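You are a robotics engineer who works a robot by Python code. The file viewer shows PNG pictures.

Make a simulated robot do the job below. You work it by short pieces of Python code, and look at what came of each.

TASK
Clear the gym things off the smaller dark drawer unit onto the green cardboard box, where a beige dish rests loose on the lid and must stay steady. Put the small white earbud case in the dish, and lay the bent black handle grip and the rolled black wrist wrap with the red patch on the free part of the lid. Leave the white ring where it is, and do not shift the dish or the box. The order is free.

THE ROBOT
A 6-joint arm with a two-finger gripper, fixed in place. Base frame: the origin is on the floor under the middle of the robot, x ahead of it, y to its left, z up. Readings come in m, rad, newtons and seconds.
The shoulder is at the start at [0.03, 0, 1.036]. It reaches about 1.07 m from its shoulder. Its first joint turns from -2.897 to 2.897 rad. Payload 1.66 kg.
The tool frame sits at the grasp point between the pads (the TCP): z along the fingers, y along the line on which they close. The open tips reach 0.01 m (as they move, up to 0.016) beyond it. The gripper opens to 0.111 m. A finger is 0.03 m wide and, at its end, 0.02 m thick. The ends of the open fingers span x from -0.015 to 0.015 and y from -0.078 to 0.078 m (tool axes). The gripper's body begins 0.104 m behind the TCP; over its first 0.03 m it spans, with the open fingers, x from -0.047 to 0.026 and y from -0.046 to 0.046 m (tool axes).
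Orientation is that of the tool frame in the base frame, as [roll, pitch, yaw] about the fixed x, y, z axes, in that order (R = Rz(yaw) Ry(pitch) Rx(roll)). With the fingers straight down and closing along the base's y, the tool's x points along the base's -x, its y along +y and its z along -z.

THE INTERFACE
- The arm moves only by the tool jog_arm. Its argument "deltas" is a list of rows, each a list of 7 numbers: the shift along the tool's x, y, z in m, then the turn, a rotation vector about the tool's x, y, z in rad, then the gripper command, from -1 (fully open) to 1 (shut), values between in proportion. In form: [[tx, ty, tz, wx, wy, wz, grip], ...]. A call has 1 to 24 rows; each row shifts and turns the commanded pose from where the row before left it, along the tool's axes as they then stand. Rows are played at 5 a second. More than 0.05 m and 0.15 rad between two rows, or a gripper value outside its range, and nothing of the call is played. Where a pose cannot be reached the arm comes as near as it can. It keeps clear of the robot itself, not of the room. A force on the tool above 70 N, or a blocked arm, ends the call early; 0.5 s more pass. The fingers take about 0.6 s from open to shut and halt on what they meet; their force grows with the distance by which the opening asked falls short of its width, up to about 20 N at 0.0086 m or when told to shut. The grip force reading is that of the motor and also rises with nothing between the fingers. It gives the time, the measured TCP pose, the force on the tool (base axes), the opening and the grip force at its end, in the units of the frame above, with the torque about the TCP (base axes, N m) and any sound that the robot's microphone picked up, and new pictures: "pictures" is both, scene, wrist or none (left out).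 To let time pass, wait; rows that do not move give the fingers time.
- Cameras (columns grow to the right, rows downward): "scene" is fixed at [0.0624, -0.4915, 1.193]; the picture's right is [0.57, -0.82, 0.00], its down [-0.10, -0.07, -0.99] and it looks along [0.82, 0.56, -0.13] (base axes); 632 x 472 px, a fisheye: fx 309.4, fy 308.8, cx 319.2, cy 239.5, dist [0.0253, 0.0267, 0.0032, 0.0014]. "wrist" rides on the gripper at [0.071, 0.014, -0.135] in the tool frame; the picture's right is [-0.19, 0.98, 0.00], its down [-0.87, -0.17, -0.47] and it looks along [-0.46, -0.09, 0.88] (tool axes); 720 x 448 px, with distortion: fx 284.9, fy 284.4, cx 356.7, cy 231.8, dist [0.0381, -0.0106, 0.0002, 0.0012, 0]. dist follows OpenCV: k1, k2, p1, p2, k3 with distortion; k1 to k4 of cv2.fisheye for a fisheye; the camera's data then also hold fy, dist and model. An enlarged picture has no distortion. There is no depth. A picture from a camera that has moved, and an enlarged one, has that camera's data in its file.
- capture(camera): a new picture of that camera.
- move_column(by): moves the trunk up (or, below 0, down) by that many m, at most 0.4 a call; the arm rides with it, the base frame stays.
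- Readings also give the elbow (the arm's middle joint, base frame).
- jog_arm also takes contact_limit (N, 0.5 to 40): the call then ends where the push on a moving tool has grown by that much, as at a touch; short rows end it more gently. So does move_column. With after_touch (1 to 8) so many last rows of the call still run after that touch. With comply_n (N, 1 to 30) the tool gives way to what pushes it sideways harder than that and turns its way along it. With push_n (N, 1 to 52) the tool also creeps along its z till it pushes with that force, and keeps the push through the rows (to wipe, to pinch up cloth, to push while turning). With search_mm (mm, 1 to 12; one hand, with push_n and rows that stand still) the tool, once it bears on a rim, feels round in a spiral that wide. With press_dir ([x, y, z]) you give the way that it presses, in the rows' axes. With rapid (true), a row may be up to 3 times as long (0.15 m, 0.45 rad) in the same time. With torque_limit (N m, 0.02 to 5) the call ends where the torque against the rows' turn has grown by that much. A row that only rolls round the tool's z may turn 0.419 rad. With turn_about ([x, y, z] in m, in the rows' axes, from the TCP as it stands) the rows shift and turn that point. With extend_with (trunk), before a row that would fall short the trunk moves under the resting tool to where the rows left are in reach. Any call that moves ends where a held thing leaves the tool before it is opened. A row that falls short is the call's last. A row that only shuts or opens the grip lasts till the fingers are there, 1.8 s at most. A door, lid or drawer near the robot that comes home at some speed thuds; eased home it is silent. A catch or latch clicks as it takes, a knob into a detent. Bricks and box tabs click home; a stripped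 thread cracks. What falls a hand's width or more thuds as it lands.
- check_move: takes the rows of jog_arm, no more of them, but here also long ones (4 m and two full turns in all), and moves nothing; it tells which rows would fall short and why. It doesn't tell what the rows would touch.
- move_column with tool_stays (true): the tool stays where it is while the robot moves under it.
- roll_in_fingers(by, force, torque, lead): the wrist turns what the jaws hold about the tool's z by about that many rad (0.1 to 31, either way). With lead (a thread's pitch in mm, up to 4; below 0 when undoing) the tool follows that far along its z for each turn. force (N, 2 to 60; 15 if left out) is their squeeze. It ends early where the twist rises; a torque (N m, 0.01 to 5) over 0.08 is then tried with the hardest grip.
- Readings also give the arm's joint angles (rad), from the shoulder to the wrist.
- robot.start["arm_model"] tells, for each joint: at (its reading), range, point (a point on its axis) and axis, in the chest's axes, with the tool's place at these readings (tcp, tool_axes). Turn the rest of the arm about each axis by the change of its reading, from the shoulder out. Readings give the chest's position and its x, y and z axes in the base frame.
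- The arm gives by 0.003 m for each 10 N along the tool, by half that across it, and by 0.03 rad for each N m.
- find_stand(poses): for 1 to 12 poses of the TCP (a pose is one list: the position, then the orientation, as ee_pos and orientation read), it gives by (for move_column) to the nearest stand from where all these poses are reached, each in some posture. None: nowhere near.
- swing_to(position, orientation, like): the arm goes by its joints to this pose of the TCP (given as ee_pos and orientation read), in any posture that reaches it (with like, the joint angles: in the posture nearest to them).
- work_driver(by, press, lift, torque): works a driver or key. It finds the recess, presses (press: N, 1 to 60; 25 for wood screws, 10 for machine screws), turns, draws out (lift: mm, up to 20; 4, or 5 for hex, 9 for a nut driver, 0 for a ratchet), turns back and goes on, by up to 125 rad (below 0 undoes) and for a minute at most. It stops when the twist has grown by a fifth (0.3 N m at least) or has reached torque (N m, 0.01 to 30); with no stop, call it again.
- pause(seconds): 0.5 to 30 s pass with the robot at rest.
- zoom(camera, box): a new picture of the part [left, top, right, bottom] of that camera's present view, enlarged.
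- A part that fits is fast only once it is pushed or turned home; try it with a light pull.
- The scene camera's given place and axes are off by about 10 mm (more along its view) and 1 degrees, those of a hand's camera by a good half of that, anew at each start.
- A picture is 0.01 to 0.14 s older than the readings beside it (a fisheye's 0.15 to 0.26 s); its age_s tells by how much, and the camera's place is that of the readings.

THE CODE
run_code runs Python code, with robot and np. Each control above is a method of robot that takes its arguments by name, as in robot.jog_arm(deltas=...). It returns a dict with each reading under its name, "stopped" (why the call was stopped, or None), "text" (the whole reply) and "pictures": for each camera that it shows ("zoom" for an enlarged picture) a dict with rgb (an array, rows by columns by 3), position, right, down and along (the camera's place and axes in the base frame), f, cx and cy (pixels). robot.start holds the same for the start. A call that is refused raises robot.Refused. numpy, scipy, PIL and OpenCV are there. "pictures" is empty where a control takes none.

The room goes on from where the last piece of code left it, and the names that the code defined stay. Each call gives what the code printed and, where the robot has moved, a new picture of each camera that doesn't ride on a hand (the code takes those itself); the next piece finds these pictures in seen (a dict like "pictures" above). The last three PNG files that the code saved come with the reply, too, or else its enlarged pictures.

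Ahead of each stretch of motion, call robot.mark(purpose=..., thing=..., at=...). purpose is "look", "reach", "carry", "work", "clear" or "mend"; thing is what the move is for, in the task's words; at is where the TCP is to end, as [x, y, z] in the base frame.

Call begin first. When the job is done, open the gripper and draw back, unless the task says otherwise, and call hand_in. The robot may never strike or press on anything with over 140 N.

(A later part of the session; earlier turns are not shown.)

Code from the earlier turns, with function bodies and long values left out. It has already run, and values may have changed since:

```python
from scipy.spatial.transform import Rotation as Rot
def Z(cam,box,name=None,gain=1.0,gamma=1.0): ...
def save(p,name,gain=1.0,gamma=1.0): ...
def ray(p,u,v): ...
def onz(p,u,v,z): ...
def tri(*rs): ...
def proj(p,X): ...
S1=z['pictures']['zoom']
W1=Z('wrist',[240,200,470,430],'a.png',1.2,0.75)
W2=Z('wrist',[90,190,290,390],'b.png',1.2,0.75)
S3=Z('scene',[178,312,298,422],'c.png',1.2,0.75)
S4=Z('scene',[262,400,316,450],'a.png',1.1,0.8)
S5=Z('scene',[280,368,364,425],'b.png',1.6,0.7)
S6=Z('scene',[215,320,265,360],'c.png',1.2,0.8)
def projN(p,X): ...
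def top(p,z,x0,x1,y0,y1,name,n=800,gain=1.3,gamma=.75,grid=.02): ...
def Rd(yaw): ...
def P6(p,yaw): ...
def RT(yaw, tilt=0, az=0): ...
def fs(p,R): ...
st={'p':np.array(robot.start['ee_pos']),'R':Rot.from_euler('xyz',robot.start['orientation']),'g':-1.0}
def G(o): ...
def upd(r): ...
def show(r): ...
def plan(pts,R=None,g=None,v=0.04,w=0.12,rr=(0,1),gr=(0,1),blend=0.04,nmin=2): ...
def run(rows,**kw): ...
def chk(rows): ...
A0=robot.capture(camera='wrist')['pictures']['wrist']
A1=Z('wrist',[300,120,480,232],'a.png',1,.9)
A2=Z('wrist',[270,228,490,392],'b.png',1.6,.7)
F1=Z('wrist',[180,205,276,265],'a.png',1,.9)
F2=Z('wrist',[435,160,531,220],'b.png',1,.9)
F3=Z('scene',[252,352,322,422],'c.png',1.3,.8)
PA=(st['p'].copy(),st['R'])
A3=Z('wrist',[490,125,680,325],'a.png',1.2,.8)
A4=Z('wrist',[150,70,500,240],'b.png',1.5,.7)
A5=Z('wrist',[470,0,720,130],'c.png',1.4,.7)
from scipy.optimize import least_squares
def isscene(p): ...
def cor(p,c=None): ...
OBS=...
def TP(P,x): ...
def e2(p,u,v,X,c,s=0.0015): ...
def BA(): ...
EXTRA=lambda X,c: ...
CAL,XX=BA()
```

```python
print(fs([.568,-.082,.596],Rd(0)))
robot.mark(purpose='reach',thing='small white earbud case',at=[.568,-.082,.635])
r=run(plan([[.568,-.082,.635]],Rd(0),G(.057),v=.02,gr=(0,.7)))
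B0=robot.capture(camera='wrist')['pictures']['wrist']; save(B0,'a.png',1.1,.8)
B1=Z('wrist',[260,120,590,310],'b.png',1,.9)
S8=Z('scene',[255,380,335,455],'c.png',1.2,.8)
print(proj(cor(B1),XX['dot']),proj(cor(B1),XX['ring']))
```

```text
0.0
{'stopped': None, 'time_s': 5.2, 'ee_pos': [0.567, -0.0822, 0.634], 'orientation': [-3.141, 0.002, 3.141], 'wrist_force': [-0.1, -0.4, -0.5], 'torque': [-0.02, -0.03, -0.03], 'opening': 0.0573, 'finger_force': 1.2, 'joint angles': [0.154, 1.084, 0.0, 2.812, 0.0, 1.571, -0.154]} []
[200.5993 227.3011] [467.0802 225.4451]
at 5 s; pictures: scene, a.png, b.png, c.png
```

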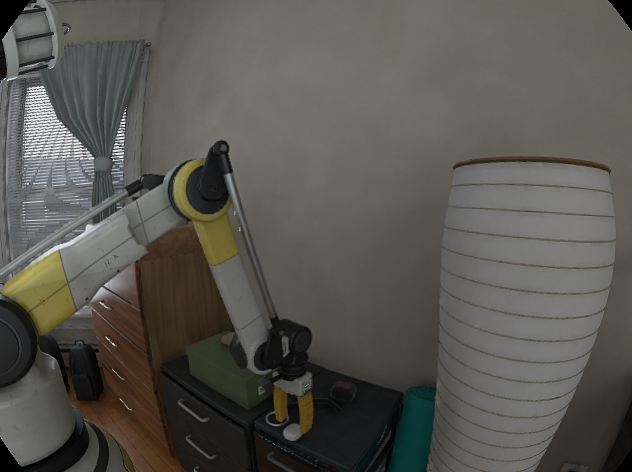

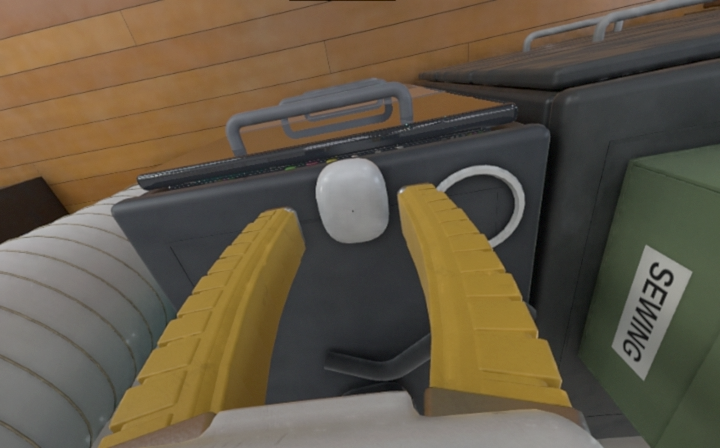

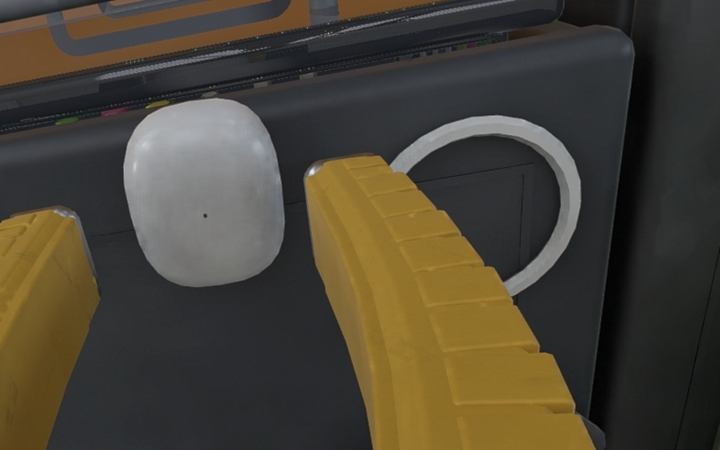

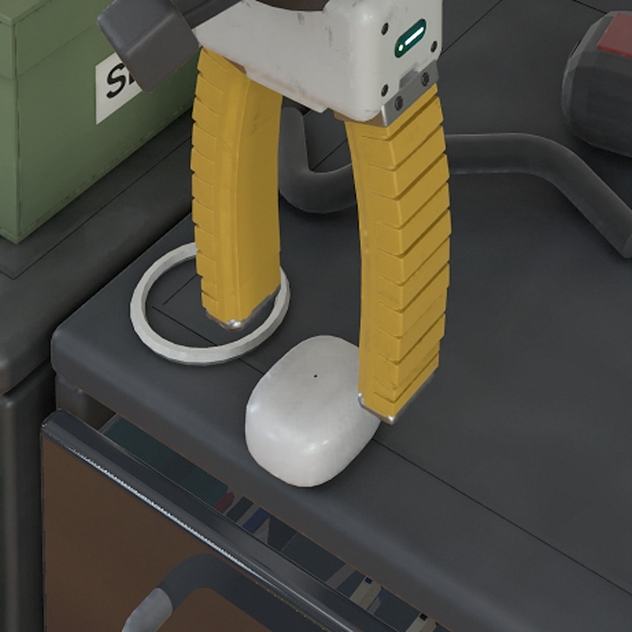

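```python
B2=Z('wrist',[570,140,720,390],'a.png',1.1,.9)
OBS['dot']+= [(B1,205,215.5)]
OBS['l1']+=[(B0,692,272)];OBS['l2']+=[(B0,646,245)];OBS['l3']+=[(B0,643.5,380)];OBS['boxN']+=[(B0,631,160)]
CAL,XX=BA()
print(B0['position'],B0['along'],st['p'])
top(cor(B1),XX['dot'][2]-.013,.51,.65,-.13,.05,'b.png',gain=1)
top(cor(B0),.634-.013,.51,.65,-.15,.03,'c.png',gain=1)
```

```text
cost 47.061978781339015 cal [ 0.0083 -0.0034 -0.0134  0.0002  0.0062 -0.0035  0.0046 -0.001   0.0009
 -0.0021  0.0029 -0.0125] f [0.0139 0.0783 0.0013 0.0138 0.0787 0.0044]
lidN [0.5777 0.1041 0.6798] [1.2, 1.3, 0.2]
lidNl [0.5777 0.104  0.6524] [0.9, 1.5, 0.3]
boxN [0.5785 0.1087 0.5688] [1.0, 0.7, 4.1, 2.0]
boxL [0.5784 0.4196 0.5691] [0.6, 0.2]
h1 [0.5113 0.3942 0.4995] [0.6, 0.3]
h2 [0.5158 0.2441 0.4961] [1.4, 0.4, 0.6]
l1 [0.6294 0.1078 0.6277] [0.5, 3.4, 2.5]
l2 [0.6292 0.1078 0.598 ] [0.6, 2.8, 2.7]
l3 [0.7302 0.108  0.6273] [0.8, 2.1, 3.6]
dot [ 0.5672 -0.0798  0.6027] [1.1, 5.1, 1.6]
ring [0.5943 0.0019 0.5795] [0.3, 0.1]
p1 [ 0.7863 -0.0797  0.6226] [0.1, 0.0]
p2 [ 0.7943 -0.1228  0.623 ] [0.2, 0.1]
p3 [ 0.8233 -0.1178  0.6232] [0.3, 0.1]
p4 [ 0.8159 -0.0744  0.6226] [0.4, 0.1]
lidL [0.5794 0.4326 0.6799] [0.4]
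lidF [0.7892 0.4315 0.6798] [0.4]
lidR [0.7873 0.103  0.6798] [0.4]
gFR [ 0.878  -0.2286  0.5724] [0.1, 0.0]
dc [ 0.5396 -0.2504  0.5429] [2.5, 3.3, 0.6]
[ 0.4947 -0.0681  0.7685] [ 0.4626 -0.0893 -0.8821] [ 0.567  -0.0822  0.634 ]
at 5 s; pictures: a.png, b.png, c.png
```

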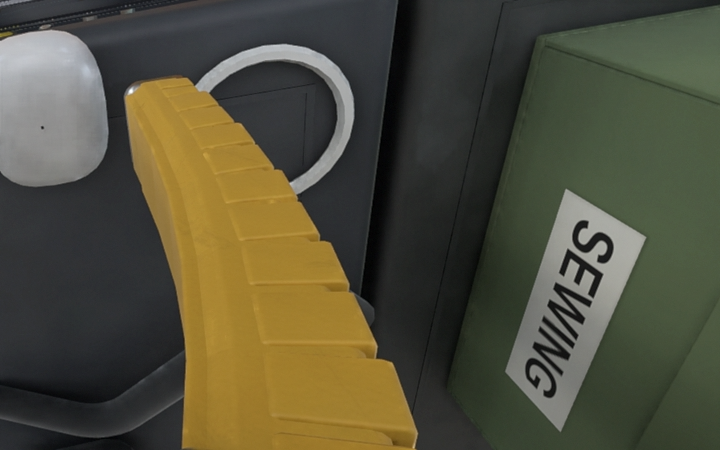

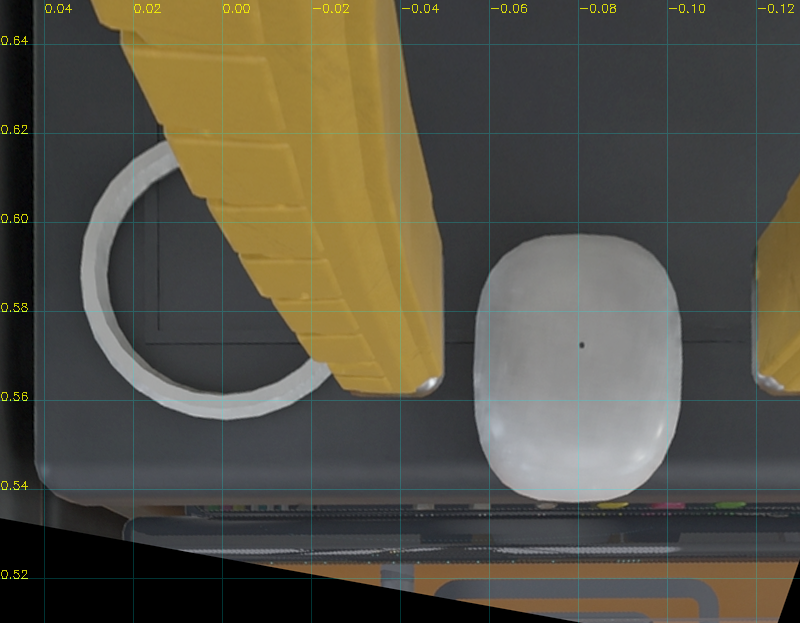

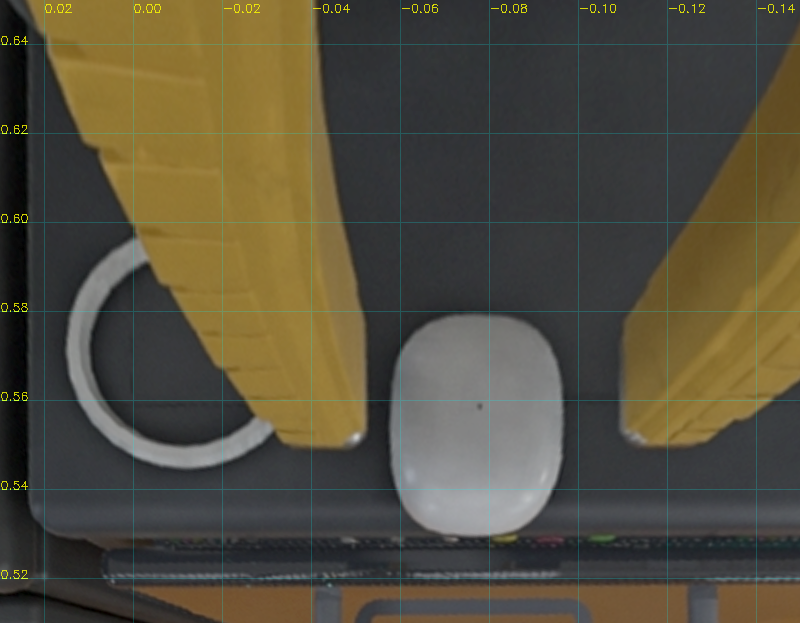

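```python
robot.mark(purpose='reach',thing='small white earbud case',at=[.568,-.0818,.595])
rows=plan([[.568,-.0818,.595]],Rd(0),v=.01); chk(rows)
r=run(rows,contact_limit=6)
if not r['stopped']:
    r=run([[0,0,0,0,0,0,G(.034)]])
C0=robot.capture(camera='wrist')['pictures']['wrist']
C1=Z('wrist',[260,130,620,340],'b.png',1,.9)
S9=Z('scene',[255,390,335,460],'c.png',1.2,.8)
PC=(st['p'].copy(),st['R'])
```

```text
5 every row is in reach
{'stopped': "stopped in row 5: the force on the tool changed by as much as was asked; the commanded pose now lies on the row's line, as far along as the tool got", 'time_s': 7.5, 'ee_pos': [0.5693, -0.0813, 0.5985], 'orientation': [-3.141, 0.0, 3.141], 'wrist_force': [1.4, -0.3, 0.2], 'torque': [-0.02, -0.01, 0.02], 'opening': 0.0573, 'finger_force': 1.3, 'joint angles': [0.148, 1.178, 0.0, 2.854, 0.0, 1.571, -0.15]} []
at 8 s; pictures: scene, b.png, c.png
```

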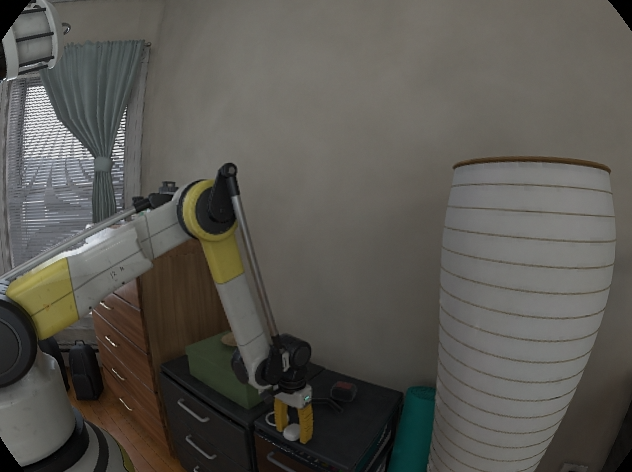

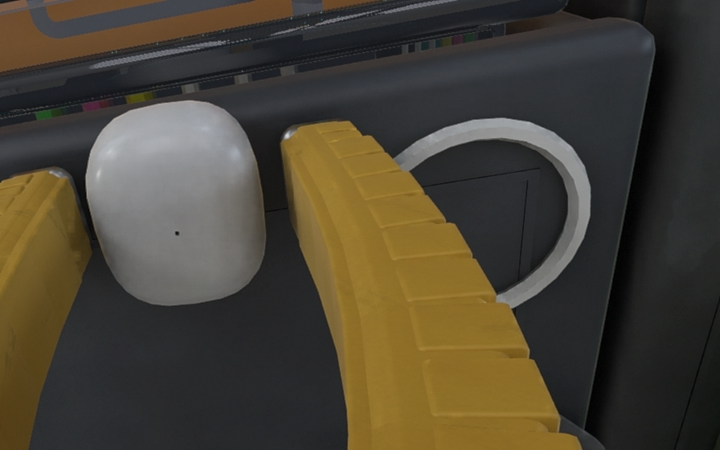

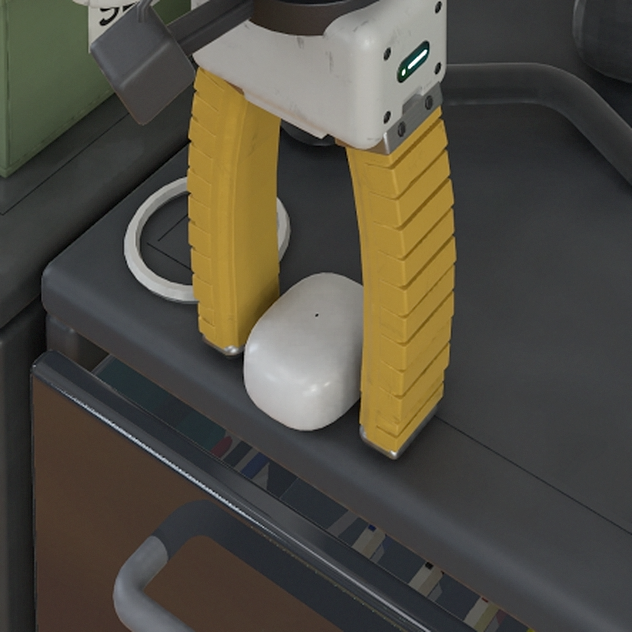

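```python
r=run([[0,0,0,0,0,0,G(.034)]])
C2=Z('wrist',[260,130,620,340],'a.png',1,.9)
S10=Z('scene',[255,390,335,460],None,1.2,.8)
PC=(st['p'].copy(),st['R'])
top(cor(S10),.58,.52,.66,-.13,.05,'b.png',gain=1,n=600)
top(cor(S4),.58,.52,.66,-.13,.05,'c.png',gain=1,n=600)
```

```text
{'stopped': None, 'time_s': 8.6, 'ee_pos': [0.5693, -0.0795, 0.5978], 'orientation': [-3.14, 0.0, 3.141], 'wrist_force': [0.0, 0.2, 3.1], 'torque': [0.01, -0.02, 0.01], 'opening': 0.0421, 'finger_force': 16.2, 'joint angles': [0.147, 1.178, 0.0, 2.852, -0.002, 1.571, -0.148]} ['mean force: [-0.18, 0.34, 1.64]']
at 9 s; pictures: scene, a.png, b.png, c.png
```

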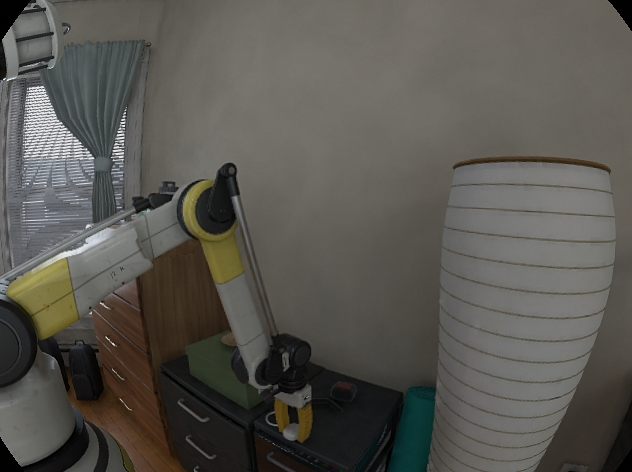

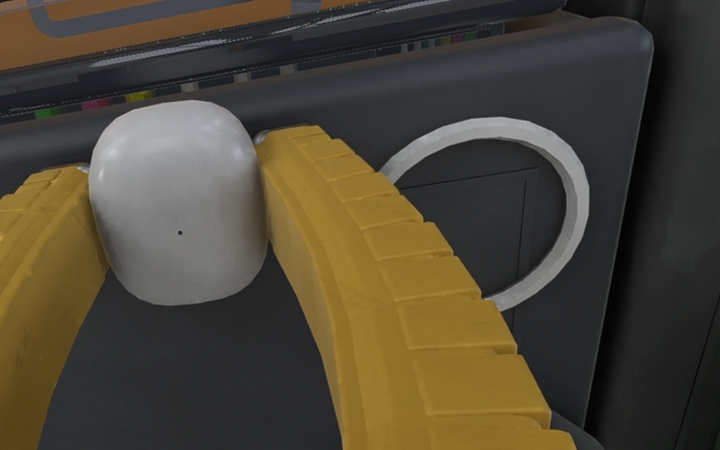

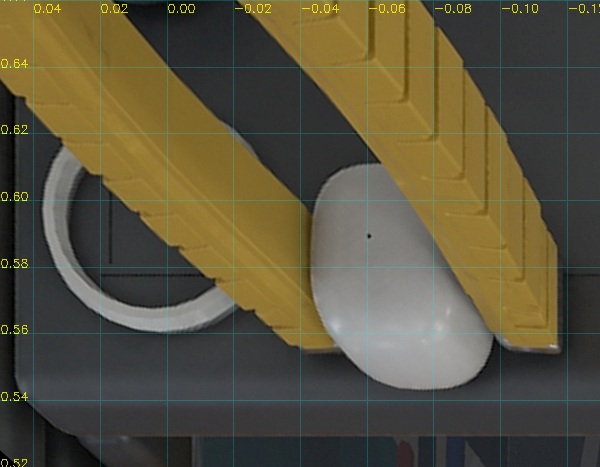

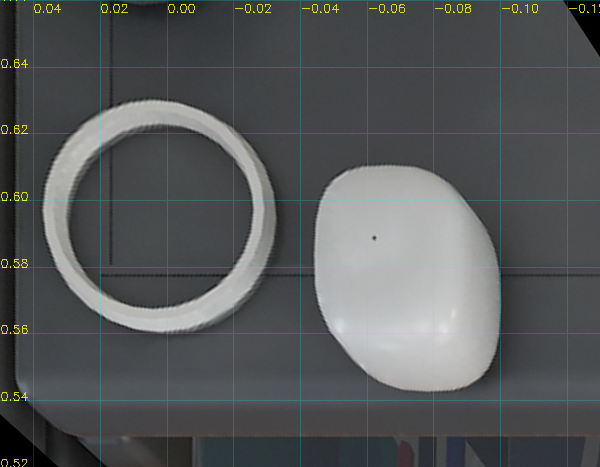

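```python
def vkey(p): return None if isscene(p) else tuple(np.round(p['position'],3))
def BA():
    names=list(OBS); vs=sorted({vkey(o[0]) for n in names for o in OBS[n]}-{None}); nv=len(vs)
    X0=[tri(*[ray(cor(o[0]),*o[1:]) for o in OBS[n]])[0] if len(OBS[n])>1 else onz(*OBS[n][0],.69) for n in names]
    def unp(x): return x[:12],x[12:18].reshape(2,3),dict(zip(vs,x[18:18+6*nv].reshape(-1,6))),dict(zip(names,x[18+6*nv:].reshape(-1,3)))
    def ee(o,X,c,V):
        k=vkey(o[0])
        if k is not None: X=X-V[k][:3]; X=X-np.cross(V[k][3:],X-o[0]['position'])
        return e2(*o,X,c,.0015 if 'dist' not in o[0] else .003)
    def res(x):
        c,f,V,X=unp(x); R=[]
        R+=list(c/np.array([.007,.007,.012,.012,.012,.012,.004,.004,.007,.007,.007,.007]))
        for k in vs: R+=list(V[k]/[.0015,.0015,.0015,.003,.003,.003])
        for n in names:
            for o in OBS[n]: R+=list(ee(o,X[n],c,V))
        for k,obs in enumerate([[(F1,157,190,1,-1),(F2,498,150,1,1),(F3,487,483,1,-1),(F3,121,295,1,1),(F3,545,429,-1,-1)],[(F1,174,175,1,-1),(F2,484,134,1,1),(F3,492,492,1,-1),(F3,122,303,1,1),(F3,546,441,-1,-1)]]):
            for p,u,v,sx,sy in obs: R+=list(e2(p,u,v,TP(PA,f[k]*[sx,sy,1])+(V[vkey(A0)][:3] if isscene(p) else 0),c,.002))
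        R+=list((f[1]-[.0145,.077,.004])/[.001,.0015,.003])
        for a,b in [('lidN','lidL'),('lidN','lidF'),('lidN','lidR'),('boxN','boxL'),('l1','l3')]: R.append((X[a][2]-X[b][2])/.001)
        R+=list((X['lidN']+X['lidF']-X['lidL']-X['lidR'])/.001); R.append((X['lidL']-X['lidN'])@(X['lidR']-X['lidN'])/.0002)
        R+=list((X['lidN']-X['lidNl'])[:2]/.001)+list((X['l1']-X['l2'])[:2]/.001)
        return np.array(R)
    s=least_squares(res,np.r_[CAL,.015,.077,0,.015,.077,.004,np.zeros(6*nv),np.ravel(X0)],loss='soft_l1',x_scale=.01,max_nfev=15)
    c,f,V,X=unp(s.x); print('cost',s.cost,'cal',c)
    for k in vs: print(np.array(k),V[k])
    for n in names: print(n,X[n],[round(float(np.linalg.norm(ee(o,X[n],c,V))),1) for o in OBS[n]])
    return c,X
OBS['dot']+=[(C1,177,233.5)]
CAL,XX=BA()
def circ(p,pts,z):
    Q=np.array([onz(cor(p),*q,z)[:2] for q in pts]); s=np.linalg.lstsq(np.c_[2*Q,np.ones(len(Q))],(Q**2).sum(1),rcond=None)[0]; rr=np.sqrt(s[2]+s[0]**2+s[1]**2)
    return np.r_[s[:2],rr,np.std(np.linalg.norm(Q-s[:2],axis=1))]
rimS=[(164,320),(180,290),(230,258),(280,243),(330,238),(390,247),(428,267),(441,292),(420,322),(370,347),(300,362),(240,361),(190,349)]
for zz in (.69,.695,.70,.705): print(zz,circ(S6,rimS,zz),circ(S6,[(226,332),(250,303),(320,288),(370,295),(384,311),(350,340),(290,351),(245,347)],zz-.012))
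print('dresser side', onz(cor(S1),22,232,.57),onz(cor(S1),20,503,0))
```

```text
cost 34.953667742057334 cal [ 0.0081 -0.0037 -0.0137  0.0004  0.0052 -0.004   0.0047 -0.0015 -0.0002
 -0.0033  0.0019 -0.012 ]
[0.191 0.33  0.988] [-0.001   0.0001  0.0016 -0.0012 -0.0002  0.0006]
[ 0.49  -0.056  0.857] [-0.0009  0.0008 -0.0007  0.0001 -0.0012  0.0008]
[ 0.495 -0.068  0.768] [ 0.0015 -0.0006 -0.0003 -0.0006 -0.0004 -0.0002]
[ 0.497 -0.068  0.733] [-0.0004  0.0012 -0.0003  0.0004  0.0002  0.0002]
lidN [0.575  0.1025 0.6832] [1.0, 1.7, 0.8]
lidNl [0.5755 0.103  0.6549] [0.6, 0.2, 0.2]
boxN [0.5787 0.1078 0.57  ] [0.4, 0.6, 0.3, 0.2]
boxL [0.578  0.4193 0.5702] [1.0, 0.5]
h1 [0.5111 0.3938 0.5001] [1.2, 0.5]
h2 [0.5149 0.2434 0.4977] [1.8, 0.7, 0.4]
l1 [0.6302 0.1087 0.6271] [0.3, 0.1, 0.3]
l2 [0.6298 0.1085 0.5975] [0.1, 0.2, 0.1]
l3 [0.7324 0.1098 0.626 ] [0.2, 0.2, 0.2]
dot [ 0.5669 -0.08    0.605 ] [0.2, 0.5, 0.0, 1.5]
ring [0.5933 0.0027 0.5796] [0.7, 0.2]
p1 [ 0.7861 -0.079   0.6226] [0.2, 0.0]
p2 [ 0.794  -0.1222  0.623 ] [0.2, 0.1]
p3 [ 0.8231 -0.1171  0.6232] [0.3, 0.1]
p4 [ 0.8158 -0.0736  0.6226] [0.3, 0.1]
lidL [0.5721 0.4246 0.6846] [0.6]
lidF [0.7692 0.4261 0.6864] [6.2]
lidR [0.7722 0.1041 0.6848] [5.5]
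gFR [ 0.8779 -0.2282  0.5726] [0.3, 0.1]
dc [ 0.5386 -0.25    0.543 ] [3.0, 0.3, 0.5]
0.69 [0.7474 0.3294 0.0622 0.0013] [0.7499 0.3323 0.0337 0.0016]
0.695 [0.7406 0.3212 0.0616 0.0013] [0.7432 0.3242 0.0334 0.0016]
0.7 [0.7338 0.313  0.061  0.0013] [0.7366 0.3162 0.0331 0.0016]
0.705 [0.727  0.3048 0.0603 0.0013] [0.7299 0.3081 0.0327 0.0015]
dresser side [0.5195 0.5616 0.57  ] [0.5208 0.6523 0.    ]
at 9 s; pictures: none, as the robot has not moved
```

```python
import scipy.optimize as so
def least_squares(f,x,**k): return so.least_squares(f,x,method='lm')
CAL,XX=BA()
print(circ(S6,rimS,.70))
robot.mark(purpose='carry',thing='small white earbud case',at=[.733,.312,.76])
rows=plan([[.572,-.075,.72],[.64,.09,.775],[.733,.312,.76]],Rd(0),v=.035,blend=.08)
if 'every row' in chk(rows):
    r=run(rows)
    D0=robot.capture(camera='wrist')['pictures']['wrist']; save(D0,'a.png',1.1,.8)
    D1=Z('wrist',[230,90,490,290],'b.png',1,.9)
    S11=Z('scene',[205,290,275,360],'c.png',1.2,.8)
```

```text
cost 12.784280327558951 cal [ 0.0021 -0.0002 -0.0075  0.0002  0.0125 -0.0043  0.0053 -0.0013  0.0014
 -0.0044 -0.0013 -0.0094]
[0.191 0.33  0.988] [ 0.0002 -0.0004  0.0005 -0.002  -0.0017  0.001 ]
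[ 0.49  -0.056  0.857] [-0.0011  0.0007 -0.0007 -0.0005 -0.0005 -0.0002]
[ 0.495 -0.068  0.768] [ 0.0011 -0.0008  0.0004 -0.0007 -0.0011 -0.0003]
[ 0.497 -0.068  0.733] [-0.0003  0.0006 -0.0002  0.0003  0.0002  0.0002]
lidN [0.5765 0.1015 0.6818] [1.3, 0.6, 0.5]
lidNl [0.5766 0.1014 0.6548] [0.8, 0.1, 0.2]
boxN [0.5798 0.1059 0.5706] [0.1, 0.4, 0.2, 0.2]
boxL [0.5802 0.4162 0.5706] [0.1, 0.0]
h1 [0.5137 0.3909 0.5005] [0.2, 0.1]
h2 [0.517  0.2409 0.4982] [1.2, 0.3, 0.4]
l1 [0.6303 0.106  0.6281] [0.3, 0.1, 0.1]
l2 [0.6301 0.106  0.5983] [0.1, 0.2, 0.2]
l3 [0.73   0.1058 0.6279] [0.5, 0.1, 0.4]
dot [ 0.5669 -0.0803  0.6065] [0.4, 0.2, 0.1, 0.1]
ring [0.5932 0.0013 0.5815] [0.6, 0.2]
p1 [ 0.784  -0.0803  0.6236] [0.0, 0.0]
p2 [ 0.7916 -0.1231  0.6242] [0.2, 0.1]
p3 [ 0.8205 -0.1183  0.6244] [0.3, 0.1]
p4 [ 0.8135 -0.0752  0.6236] [0.3, 0.1]
lidL [0.5798 0.4252 0.6818] [0.3]
lidF [0.7873 0.423  0.6818] [0.3]
lidR [0.7839 0.0994 0.6817] [0.3]
gFR [ 0.8741 -0.2287  0.5746] [0.3, 0.1]
dc [ 0.538  -0.248   0.5467] [2.0, 0.8, 0.6]
[0.7346 0.3078 0.0603 0.0012]
19 every row is in reach
{'stopped': None, 'time_s': 12.8, 'ee_pos': [0.7308, 0.312, 0.7593], 'orientation': [-3.14, 0.0, -3.141], 'wrist_force': [-0.2, 0.2, 0.1], 'torque': [0.01, 0.02, -0.01], 'opening': 0.042, 'finger_force': 15.2, 'joint angles': [-0.419, 1.244, 0.0, 2.009, -0.002, 1.571, 0.417]} []
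at 13 s; pictures: scene, a.png, b.png, c.png
```

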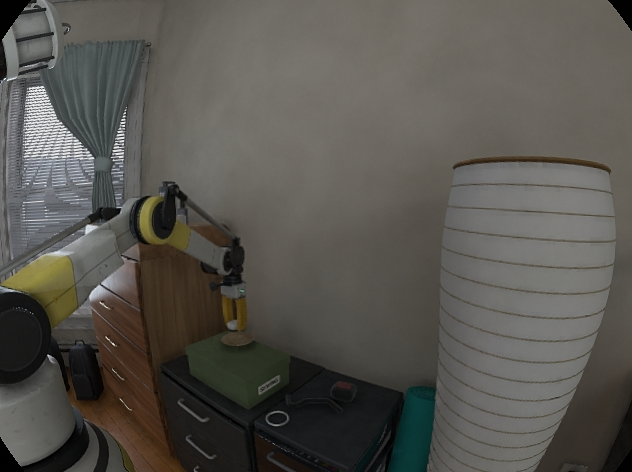

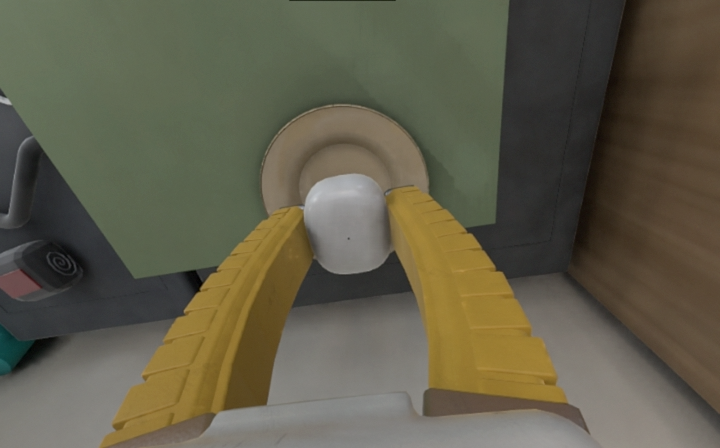

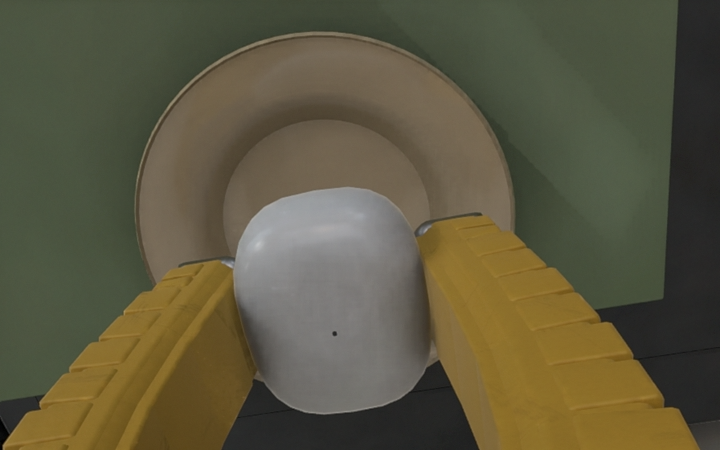

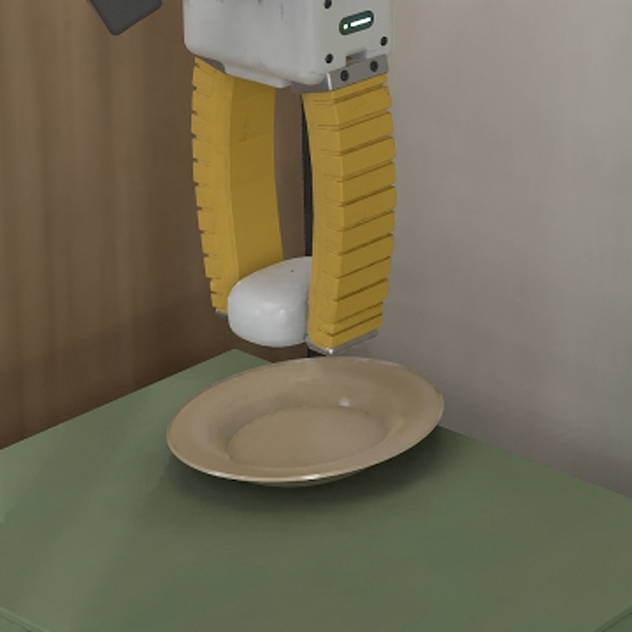

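```python
OBS['lidF']+=[(D1,663,298)];OBS['lidR']+=[(D0,134,278.5)]
CAL,XX=BA()
rimW=[(152,280),(135,205),(150,137),(200,75),(260,41),(320,31),(400,48),(460,88),(500,145),(515,205)]
flW=[(223,210),(235,168),(270,133),(325,119),(380,137),(415,172),(429,210)]
flS=[(226,457),(240,430),(275,412),(320,406),(360,411),(386,432),(370,455)]
for zz in (.685,.69,.695,.70,.705): print(zz,'rim',circ(S6,rimS,zz),circ(D1,rimW,zz),'floor',circ(S11,flS,zz),circ(D1,flW,zz))
print('dot',tri(ray(cor(D1),334.5,333.5),ray(cor(S11),294,271)),st['p'])
D2=Z('wrist',[0,120,130,320],'a.png',1.4,.7)
S12=Z('scene',[215,310,260,355],'c.png',1.3,.8)
```

```text
cost 13.628389511384635 cal [ 0.0021  0.0005 -0.0056 -0.      0.0115 -0.0051  0.0052 -0.0012  0.0016
 -0.0046 -0.0011 -0.0092]
[0.191 0.33  0.988] [ 0.0002 -0.0008  0.0005 -0.0026 -0.0017  0.0011]
[ 0.49  -0.056  0.857] [-0.0012  0.0008 -0.0006 -0.0009 -0.0004 -0.0001]
[ 0.495 -0.068  0.768] [ 0.001  -0.0008  0.0004 -0.0008 -0.001  -0.0001]
[ 0.497 -0.068  0.733] [-0.0002  0.0006 -0.0002  0.0003  0.0002  0.0002]
[0.66  0.325 0.895] [ 0.0003  0.0003 -0.0001  0.0011 -0.0002 -0.0009]
lidN [0.5762 0.1011 0.6821] [1.1, 0.7, 0.6]
lidNl [0.5763 0.101  0.6551] [0.7, 0.2, 0.2]
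boxN [0.5796 0.1055 0.5709] [0.1, 0.4, 0.2, 0.2]
boxL [0.5799 0.4155 0.5708] [0.1, 0.0]
h1 [0.5137 0.3903 0.5004] [0.3, 0.1]
h2 [0.5169 0.2404 0.4985] [1.2, 0.3, 0.4]
l1 [0.63   0.1057 0.6283] [0.3, 0.1, 0.2]
l2 [0.6299 0.1057 0.5985] [0.1, 0.2, 0.2]
l3 [0.7296 0.1055 0.6282] [0.3, 0.1, 0.3]
dot [ 0.5667 -0.0802  0.607 ] [0.3, 0.3, 0.2, 0.1]
ring [0.5929 0.0011 0.582 ] [0.6, 0.2]
p1 [ 0.7828 -0.0803  0.6245] [0.0, 0.0]
p2 [ 0.7904 -0.1229  0.625 ] [0.2, 0.1]
p3 [ 0.8192 -0.1181  0.6253] [0.3, 0.1]
p4 [ 0.8122 -0.0751  0.6245] [0.3, 0.1]
lidL [0.5776 0.4219 0.6822] [0.5]
lidF [0.7845 0.4208 0.6821] [0.6, 0.2]
lidR [0.7834 0.1001 0.6821] [0.4, 0.5]
gFR [ 0.8726 -0.2281  0.5757] [0.2, 0.1]
dc [ 0.5378 -0.2476  0.5475] [2.2, 0.9, 0.6]
0.685 rim [0.7542 0.3315 0.062  0.0012] [0.7377 0.3045 0.0645 0.0002] floor [0.7371 0.3127 0.0349 0.0005] [0.7336 0.3053 0.035  0.0002]
0.69 rim [0.7473 0.3234 0.0614 0.0012] [0.7358 0.3051 0.063  0.0002] floor [0.7305 0.3048 0.0346 0.0005] [0.7319 0.3059 0.0342 0.0002]
0.695 rim [0.7405 0.3153 0.0607 0.0012] [0.734  0.3057 0.0614 0.0001] floor [0.7238 0.2968 0.0342 0.0005] [0.7301 0.3065 0.0333 0.0002]
0.7 rim [0.7336 0.3071 0.0601 0.0012] [0.7321 0.3063 0.0599 0.0001] floor [0.7171 0.2889 0.0339 0.0005] [0.7283 0.3071 0.0325 0.0002]
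0.705 rim [0.7268 0.299  0.0595 0.0012] [0.7303 0.3069 0.0583 0.0001] floor [0.7104 0.2809 0.0336 0.0005] [0.7266 0.3077 0.0316 0.0002]
dot (array([0.7313, 0.3115, 0.7672]), [np.float64(0.0010277909687781486), np.float64(0.0010277909687781198)]) [0.7308 0.312  0.7593]
at 13 s; pictures: a.png, c.png
```

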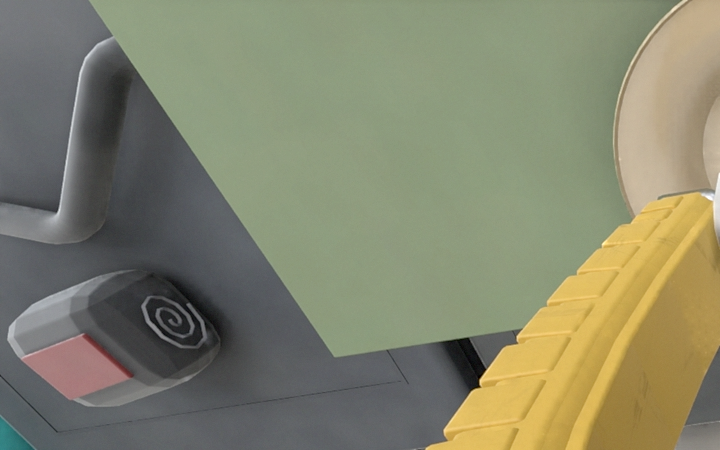

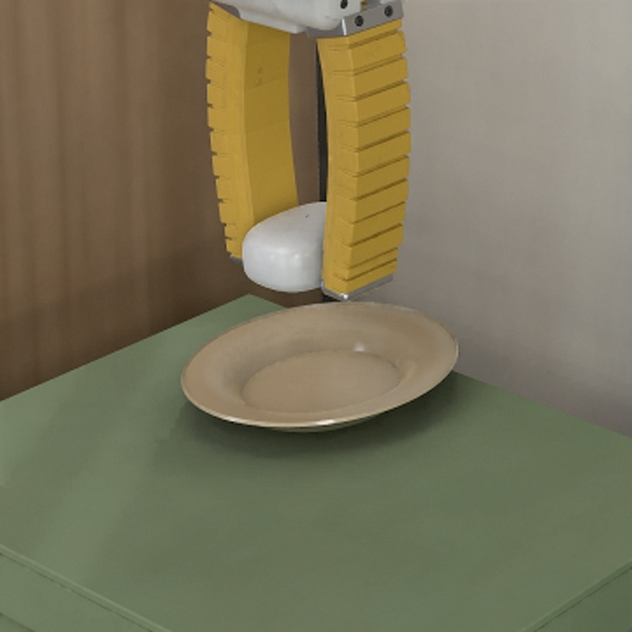

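```python
robot.mark(purpose='carry',thing='small white earbud case',at=[.7325,.3062,.7155])
rows=plan([[.7325,.3062,.7155]],Rd(0),v=.006)
r=run(rows,contact_limit=2.5)
E1=Z('wrist',[220,100,480,320],'b.png',1,.9)
S13=Z('scene',[215,315,260,360],'c.png',1.3,.8)
```

```text
{'stopped': None, 'time_s': 15.2, 'ee_pos': [0.7342, 0.3049, 0.7163], 'orientation': [-3.14, 0.0, -3.141], 'wrist_force': [-0.4, 0.5, 0.0], 'torque': [0.0, -0.01, -0.03], 'opening': 0.042, 'finger_force': 15.2, 'joint angles': [-0.41, 1.319, 0.0, 2.063, -0.002, 1.571, 0.408]} []
at 15 s; pictures: scene, b.png, c.png
```

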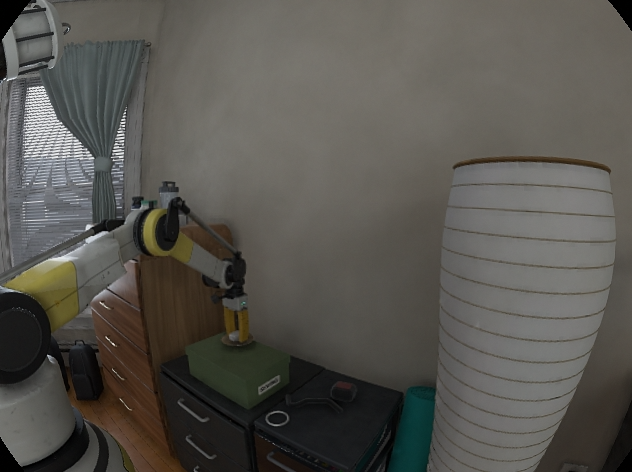

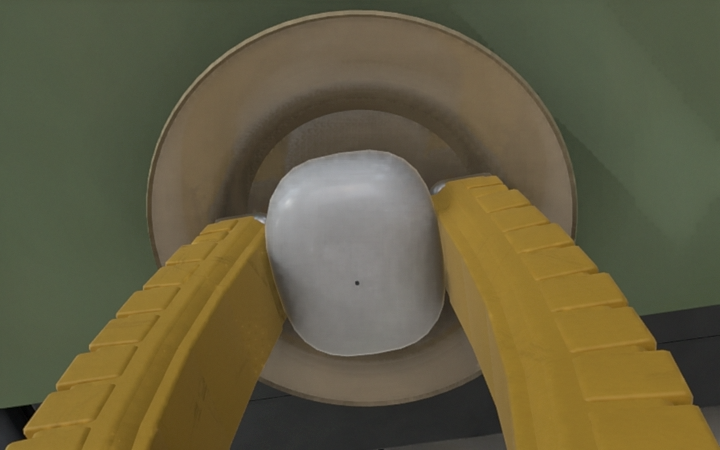

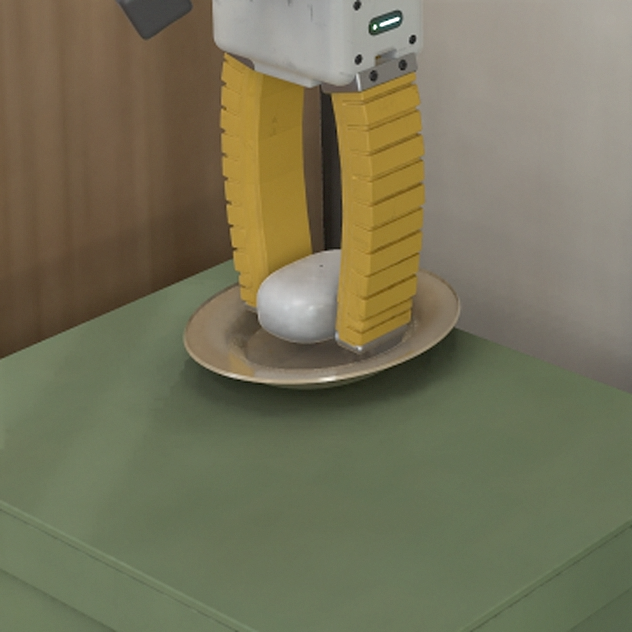

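```python
print('dot',tri(ray(cor(E1),357,283),ray(cor(S13),321,266)),st['p'])
print(circ(E1,[(147,205),(175,115),(250,38),(360,10),(470,38),(545,110),(578,210),(370,405),(300,395),(450,391)],.7003))
robot.mark(purpose='carry',thing='small white earbud case',at=[.7332,.3057,.7128])
r=run(plan([[.7332,.3057,.7128]],Rd(0),v=.001),contact_limit=2)
E2=Z('wrist',[220,100,480,320],'b.png',1,.9)
S14=Z('scene',[215,315,260,360],'c.png',1.3,.8)
```

```text
dot (array([0.7319, 0.3065, 0.7251]), [np.float64(0.0003897253910207861), np.float64(0.0003897253910203253)]) [0.7342 0.3049 0.7163]
[0.7325 0.3073 0.0599 0.0004]
{'stopped': None, 'time_s': 16.3, 'ee_pos': [0.7334, 0.3066, 0.7121], 'orientation': [-3.14, 0.0, -3.141], 'wrist_force': [-0.7, -0.5, -1.0], 'torque': [-0.02, 0.0, -0.03], 'opening': 0.042, 'finger_force': 15.2, 'joint angles': [-0.412, 1.325, 0.0, 2.068, -0.002, 1.571, 0.41]} []
at 16 s; pictures: scene, b.png, c.png
```

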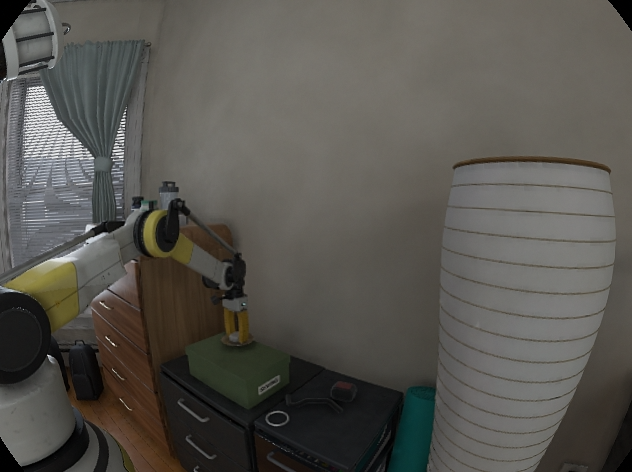

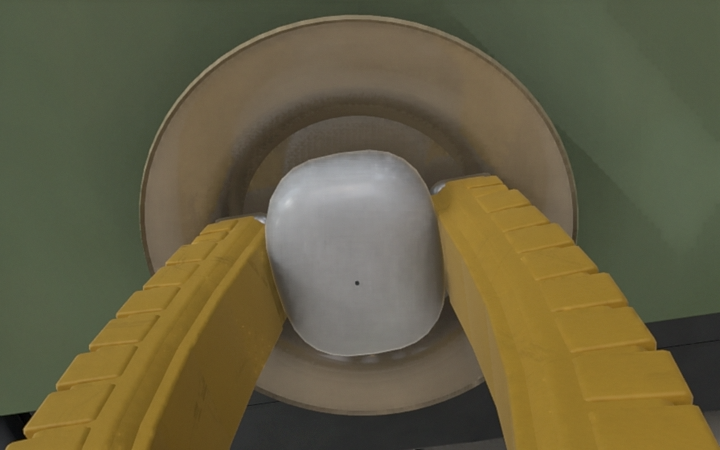

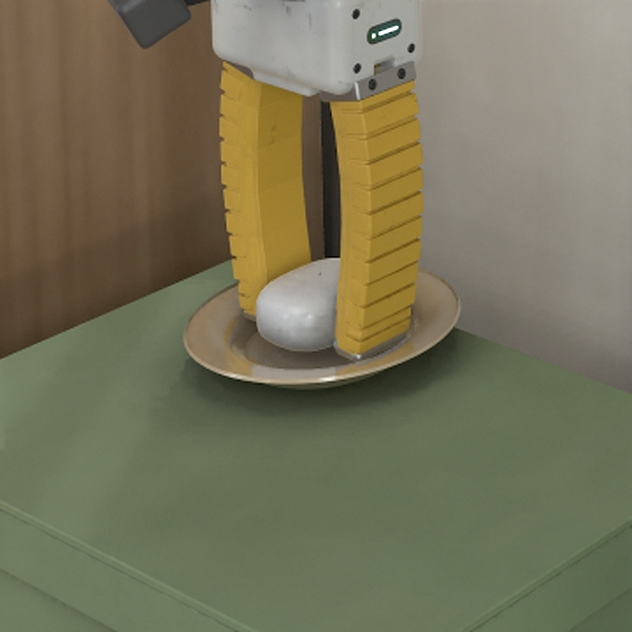

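```python
robot.mark(purpose='clear',thing='small white earbud case',at=[.7334,.3066,.7121])
r=run([[0,0,0,0,0,0,G(.043)],[0,0,0,0,0,0,G(.0495)]])
E3=Z('wrist',[220,100,480,320],'b.png',1,.9)
S15=Z('scene',[215,315,260,360],'c.png',1.3,.8)
S16=Z('scene',[280,375,348,425],'a.png',1.7,.7)
for a,b in [((460,436),(206,208)),((352,337),(335,228)),((200,340),(445,148)),((88,380),(520,47))]: print('handle',tri(ray(cor(S5),*a),ray(cor(A2),*b)))
print(tri(ray(cor(S5),352,337),ray(cor(A2),335,228),ray(cor(D2),74,226)))
print(tri(ray(cor(S5),69,297),ray(cor(B2),362,311)))
for n,uv in [('p1',(85,333)),('p2',(22,358)),('p3',(69,399)),('p4',(130,377))]: print(n,tri(*[ray(cor(o[0]),*o[1:]) for o in OBS[n]+[(D2,*uv)]]))
```

```text
{'stopped': None, 'time_s': 17.3, 'ee_pos': [0.7325, 0.3063, 0.7133], 'orientation': [3.133, -0.004, -3.139], 'wrist_force': [-0.6, 0.4, 3.4], 'torque': [0.16, 0.03, 0.0], 'opening': 0.0496, 'finger_force': 0.0, 'joint angles': [-0.408, 1.323, 0.0, 2.068, 0.009, 1.571, 0.408]} ['mean force: [-0.02, -0.12, 2.03]']
handle (array([ 0.7227, -0.1367,  0.5871]), [np.float64(0.0009791366494565819), np.float64(0.00097913664945645)])
handle (array([ 0.731 , -0.0805,  0.6012]), [np.float64(0.0011443374362307844), np.float64(0.0011443374362308015)])
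handle (array([ 0.6947, -0.0299,  0.6018]), [np.float64(0.002255993204027008), np.float64(0.0022559932040270687)])
handle (array([0.6636, 0.0052, 0.5871]), [np.float64(0.0012283400484980767), np.float64(0.0012283400484980284)])
(array([ 0.7338, -0.0796,  0.5983]), [np.float64(0.0013507659774047158), np.float64(0.0017779927564595497), np.float64(0.0006958666969978238)])
(array([0.7043, 0.0521, 0.5769]), [np.float64(0.0022964432330427414), np.float64(0.002296443233042807)])
p1 (array([ 0.7821, -0.0806,  0.6253]), [np.float64(0.00019770549813711178), np.float64(0.0008953285509415554), np.float64(0.0008001638353517974)])
p2 (array([ 0.7897, -0.1232,  0.6258]), [np.float64(0.00046161369871365544), np.float64(0.0008872549111855001), np.float64(0.00046258943021934475)])
p3 (array([ 0.818 , -0.1185,  0.6262]), [np.float64(0.0005314113799346459), np.float64(0.0009400272244952428), np.float64(0.00046743556785406893)])
p4 (array([ 0.8105, -0.0758,  0.6259]), [np.float64(0.0006847604232765804), np.float64(0.0009516032996858679), np.float64(0.00032516084516037773)])
at 17 s; pictures: scene, b.png, c.png, a.png
```

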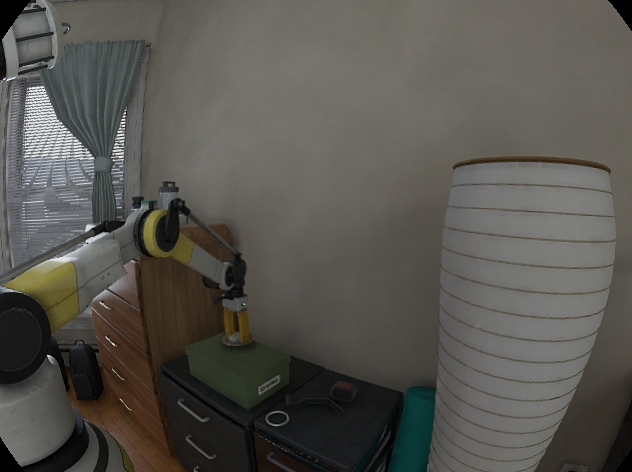

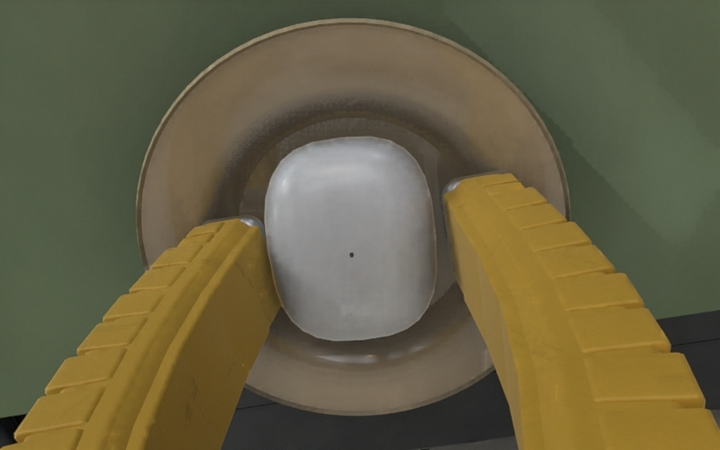

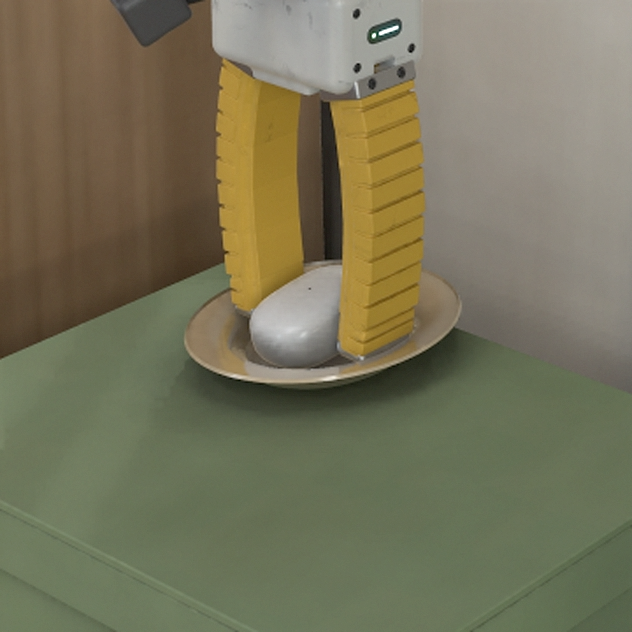

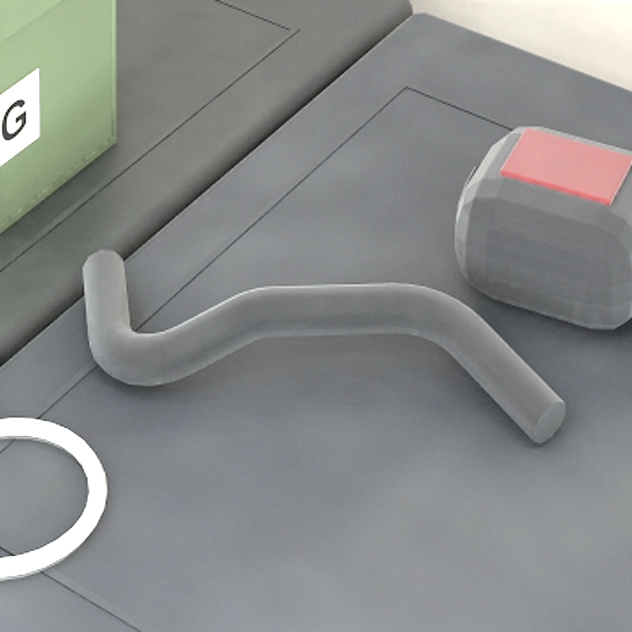

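```python
robot.mark(purpose='clear',thing='small white earbud case',at=[.733,.306,.755])
r=run(plan([[.7327,.3058,.755]],None,G(.056),v=.014,gr=(.3,1)))
S17=Z('scene',[215,315,260,360],'c.png',1.3,.8)
robot.mark(purpose='reach',thing='bent black handle grip',at=[.708,-.048,.665])
rows=plan([[.728,.24,.775],[.708,-.04,.77],[.708,-.048,.665]],Rd(-.934),v=.035,blend=.08,rr=(.05,.85))
if 'every row' in chk(rows):
    r=run(rows)
    H0=robot.capture(camera='wrist')['pictures']['wrist']; save(H0,'a.png',1.4,.7)
    top(cor(H0),.60,.62,.86,-.17,.07,'b.png',gain=1.5)
```

```text
{'stopped': None, 'time_s': 18.6, 'ee_pos': [0.7329, 0.3062, 0.7542], 'orientation': [3.137, 0.0, -3.139], 'wrist_force': [-0.4, 0.1, 0.1], 'torque': [-0.03, -0.01, -0.01], 'opening': 0.0572, 'finger_force': 1.0, 'joint angles': [-0.41, 1.251, 0.0, 2.018, 0.003, 1.569, 0.408]} []
16 every row is in reach
{'stopped': None, 'time_s': 22.1, 'ee_pos': [0.7088, -0.0479, 0.6642], 'orientation': [3.14, 0.004, 2.208], 'wrist_force': [0.8, -0.2, 0.3], 'torque': [0.01, 0.01, -0.01], 'opening': 0.0572, 'finger_force': 1.6, 'joint angles': [0.07, 1.196, 0.0, 2.414, -0.002, 1.567, 0.864]} []
at 22 s; pictures: scene, c.png, a.png, b.png
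```

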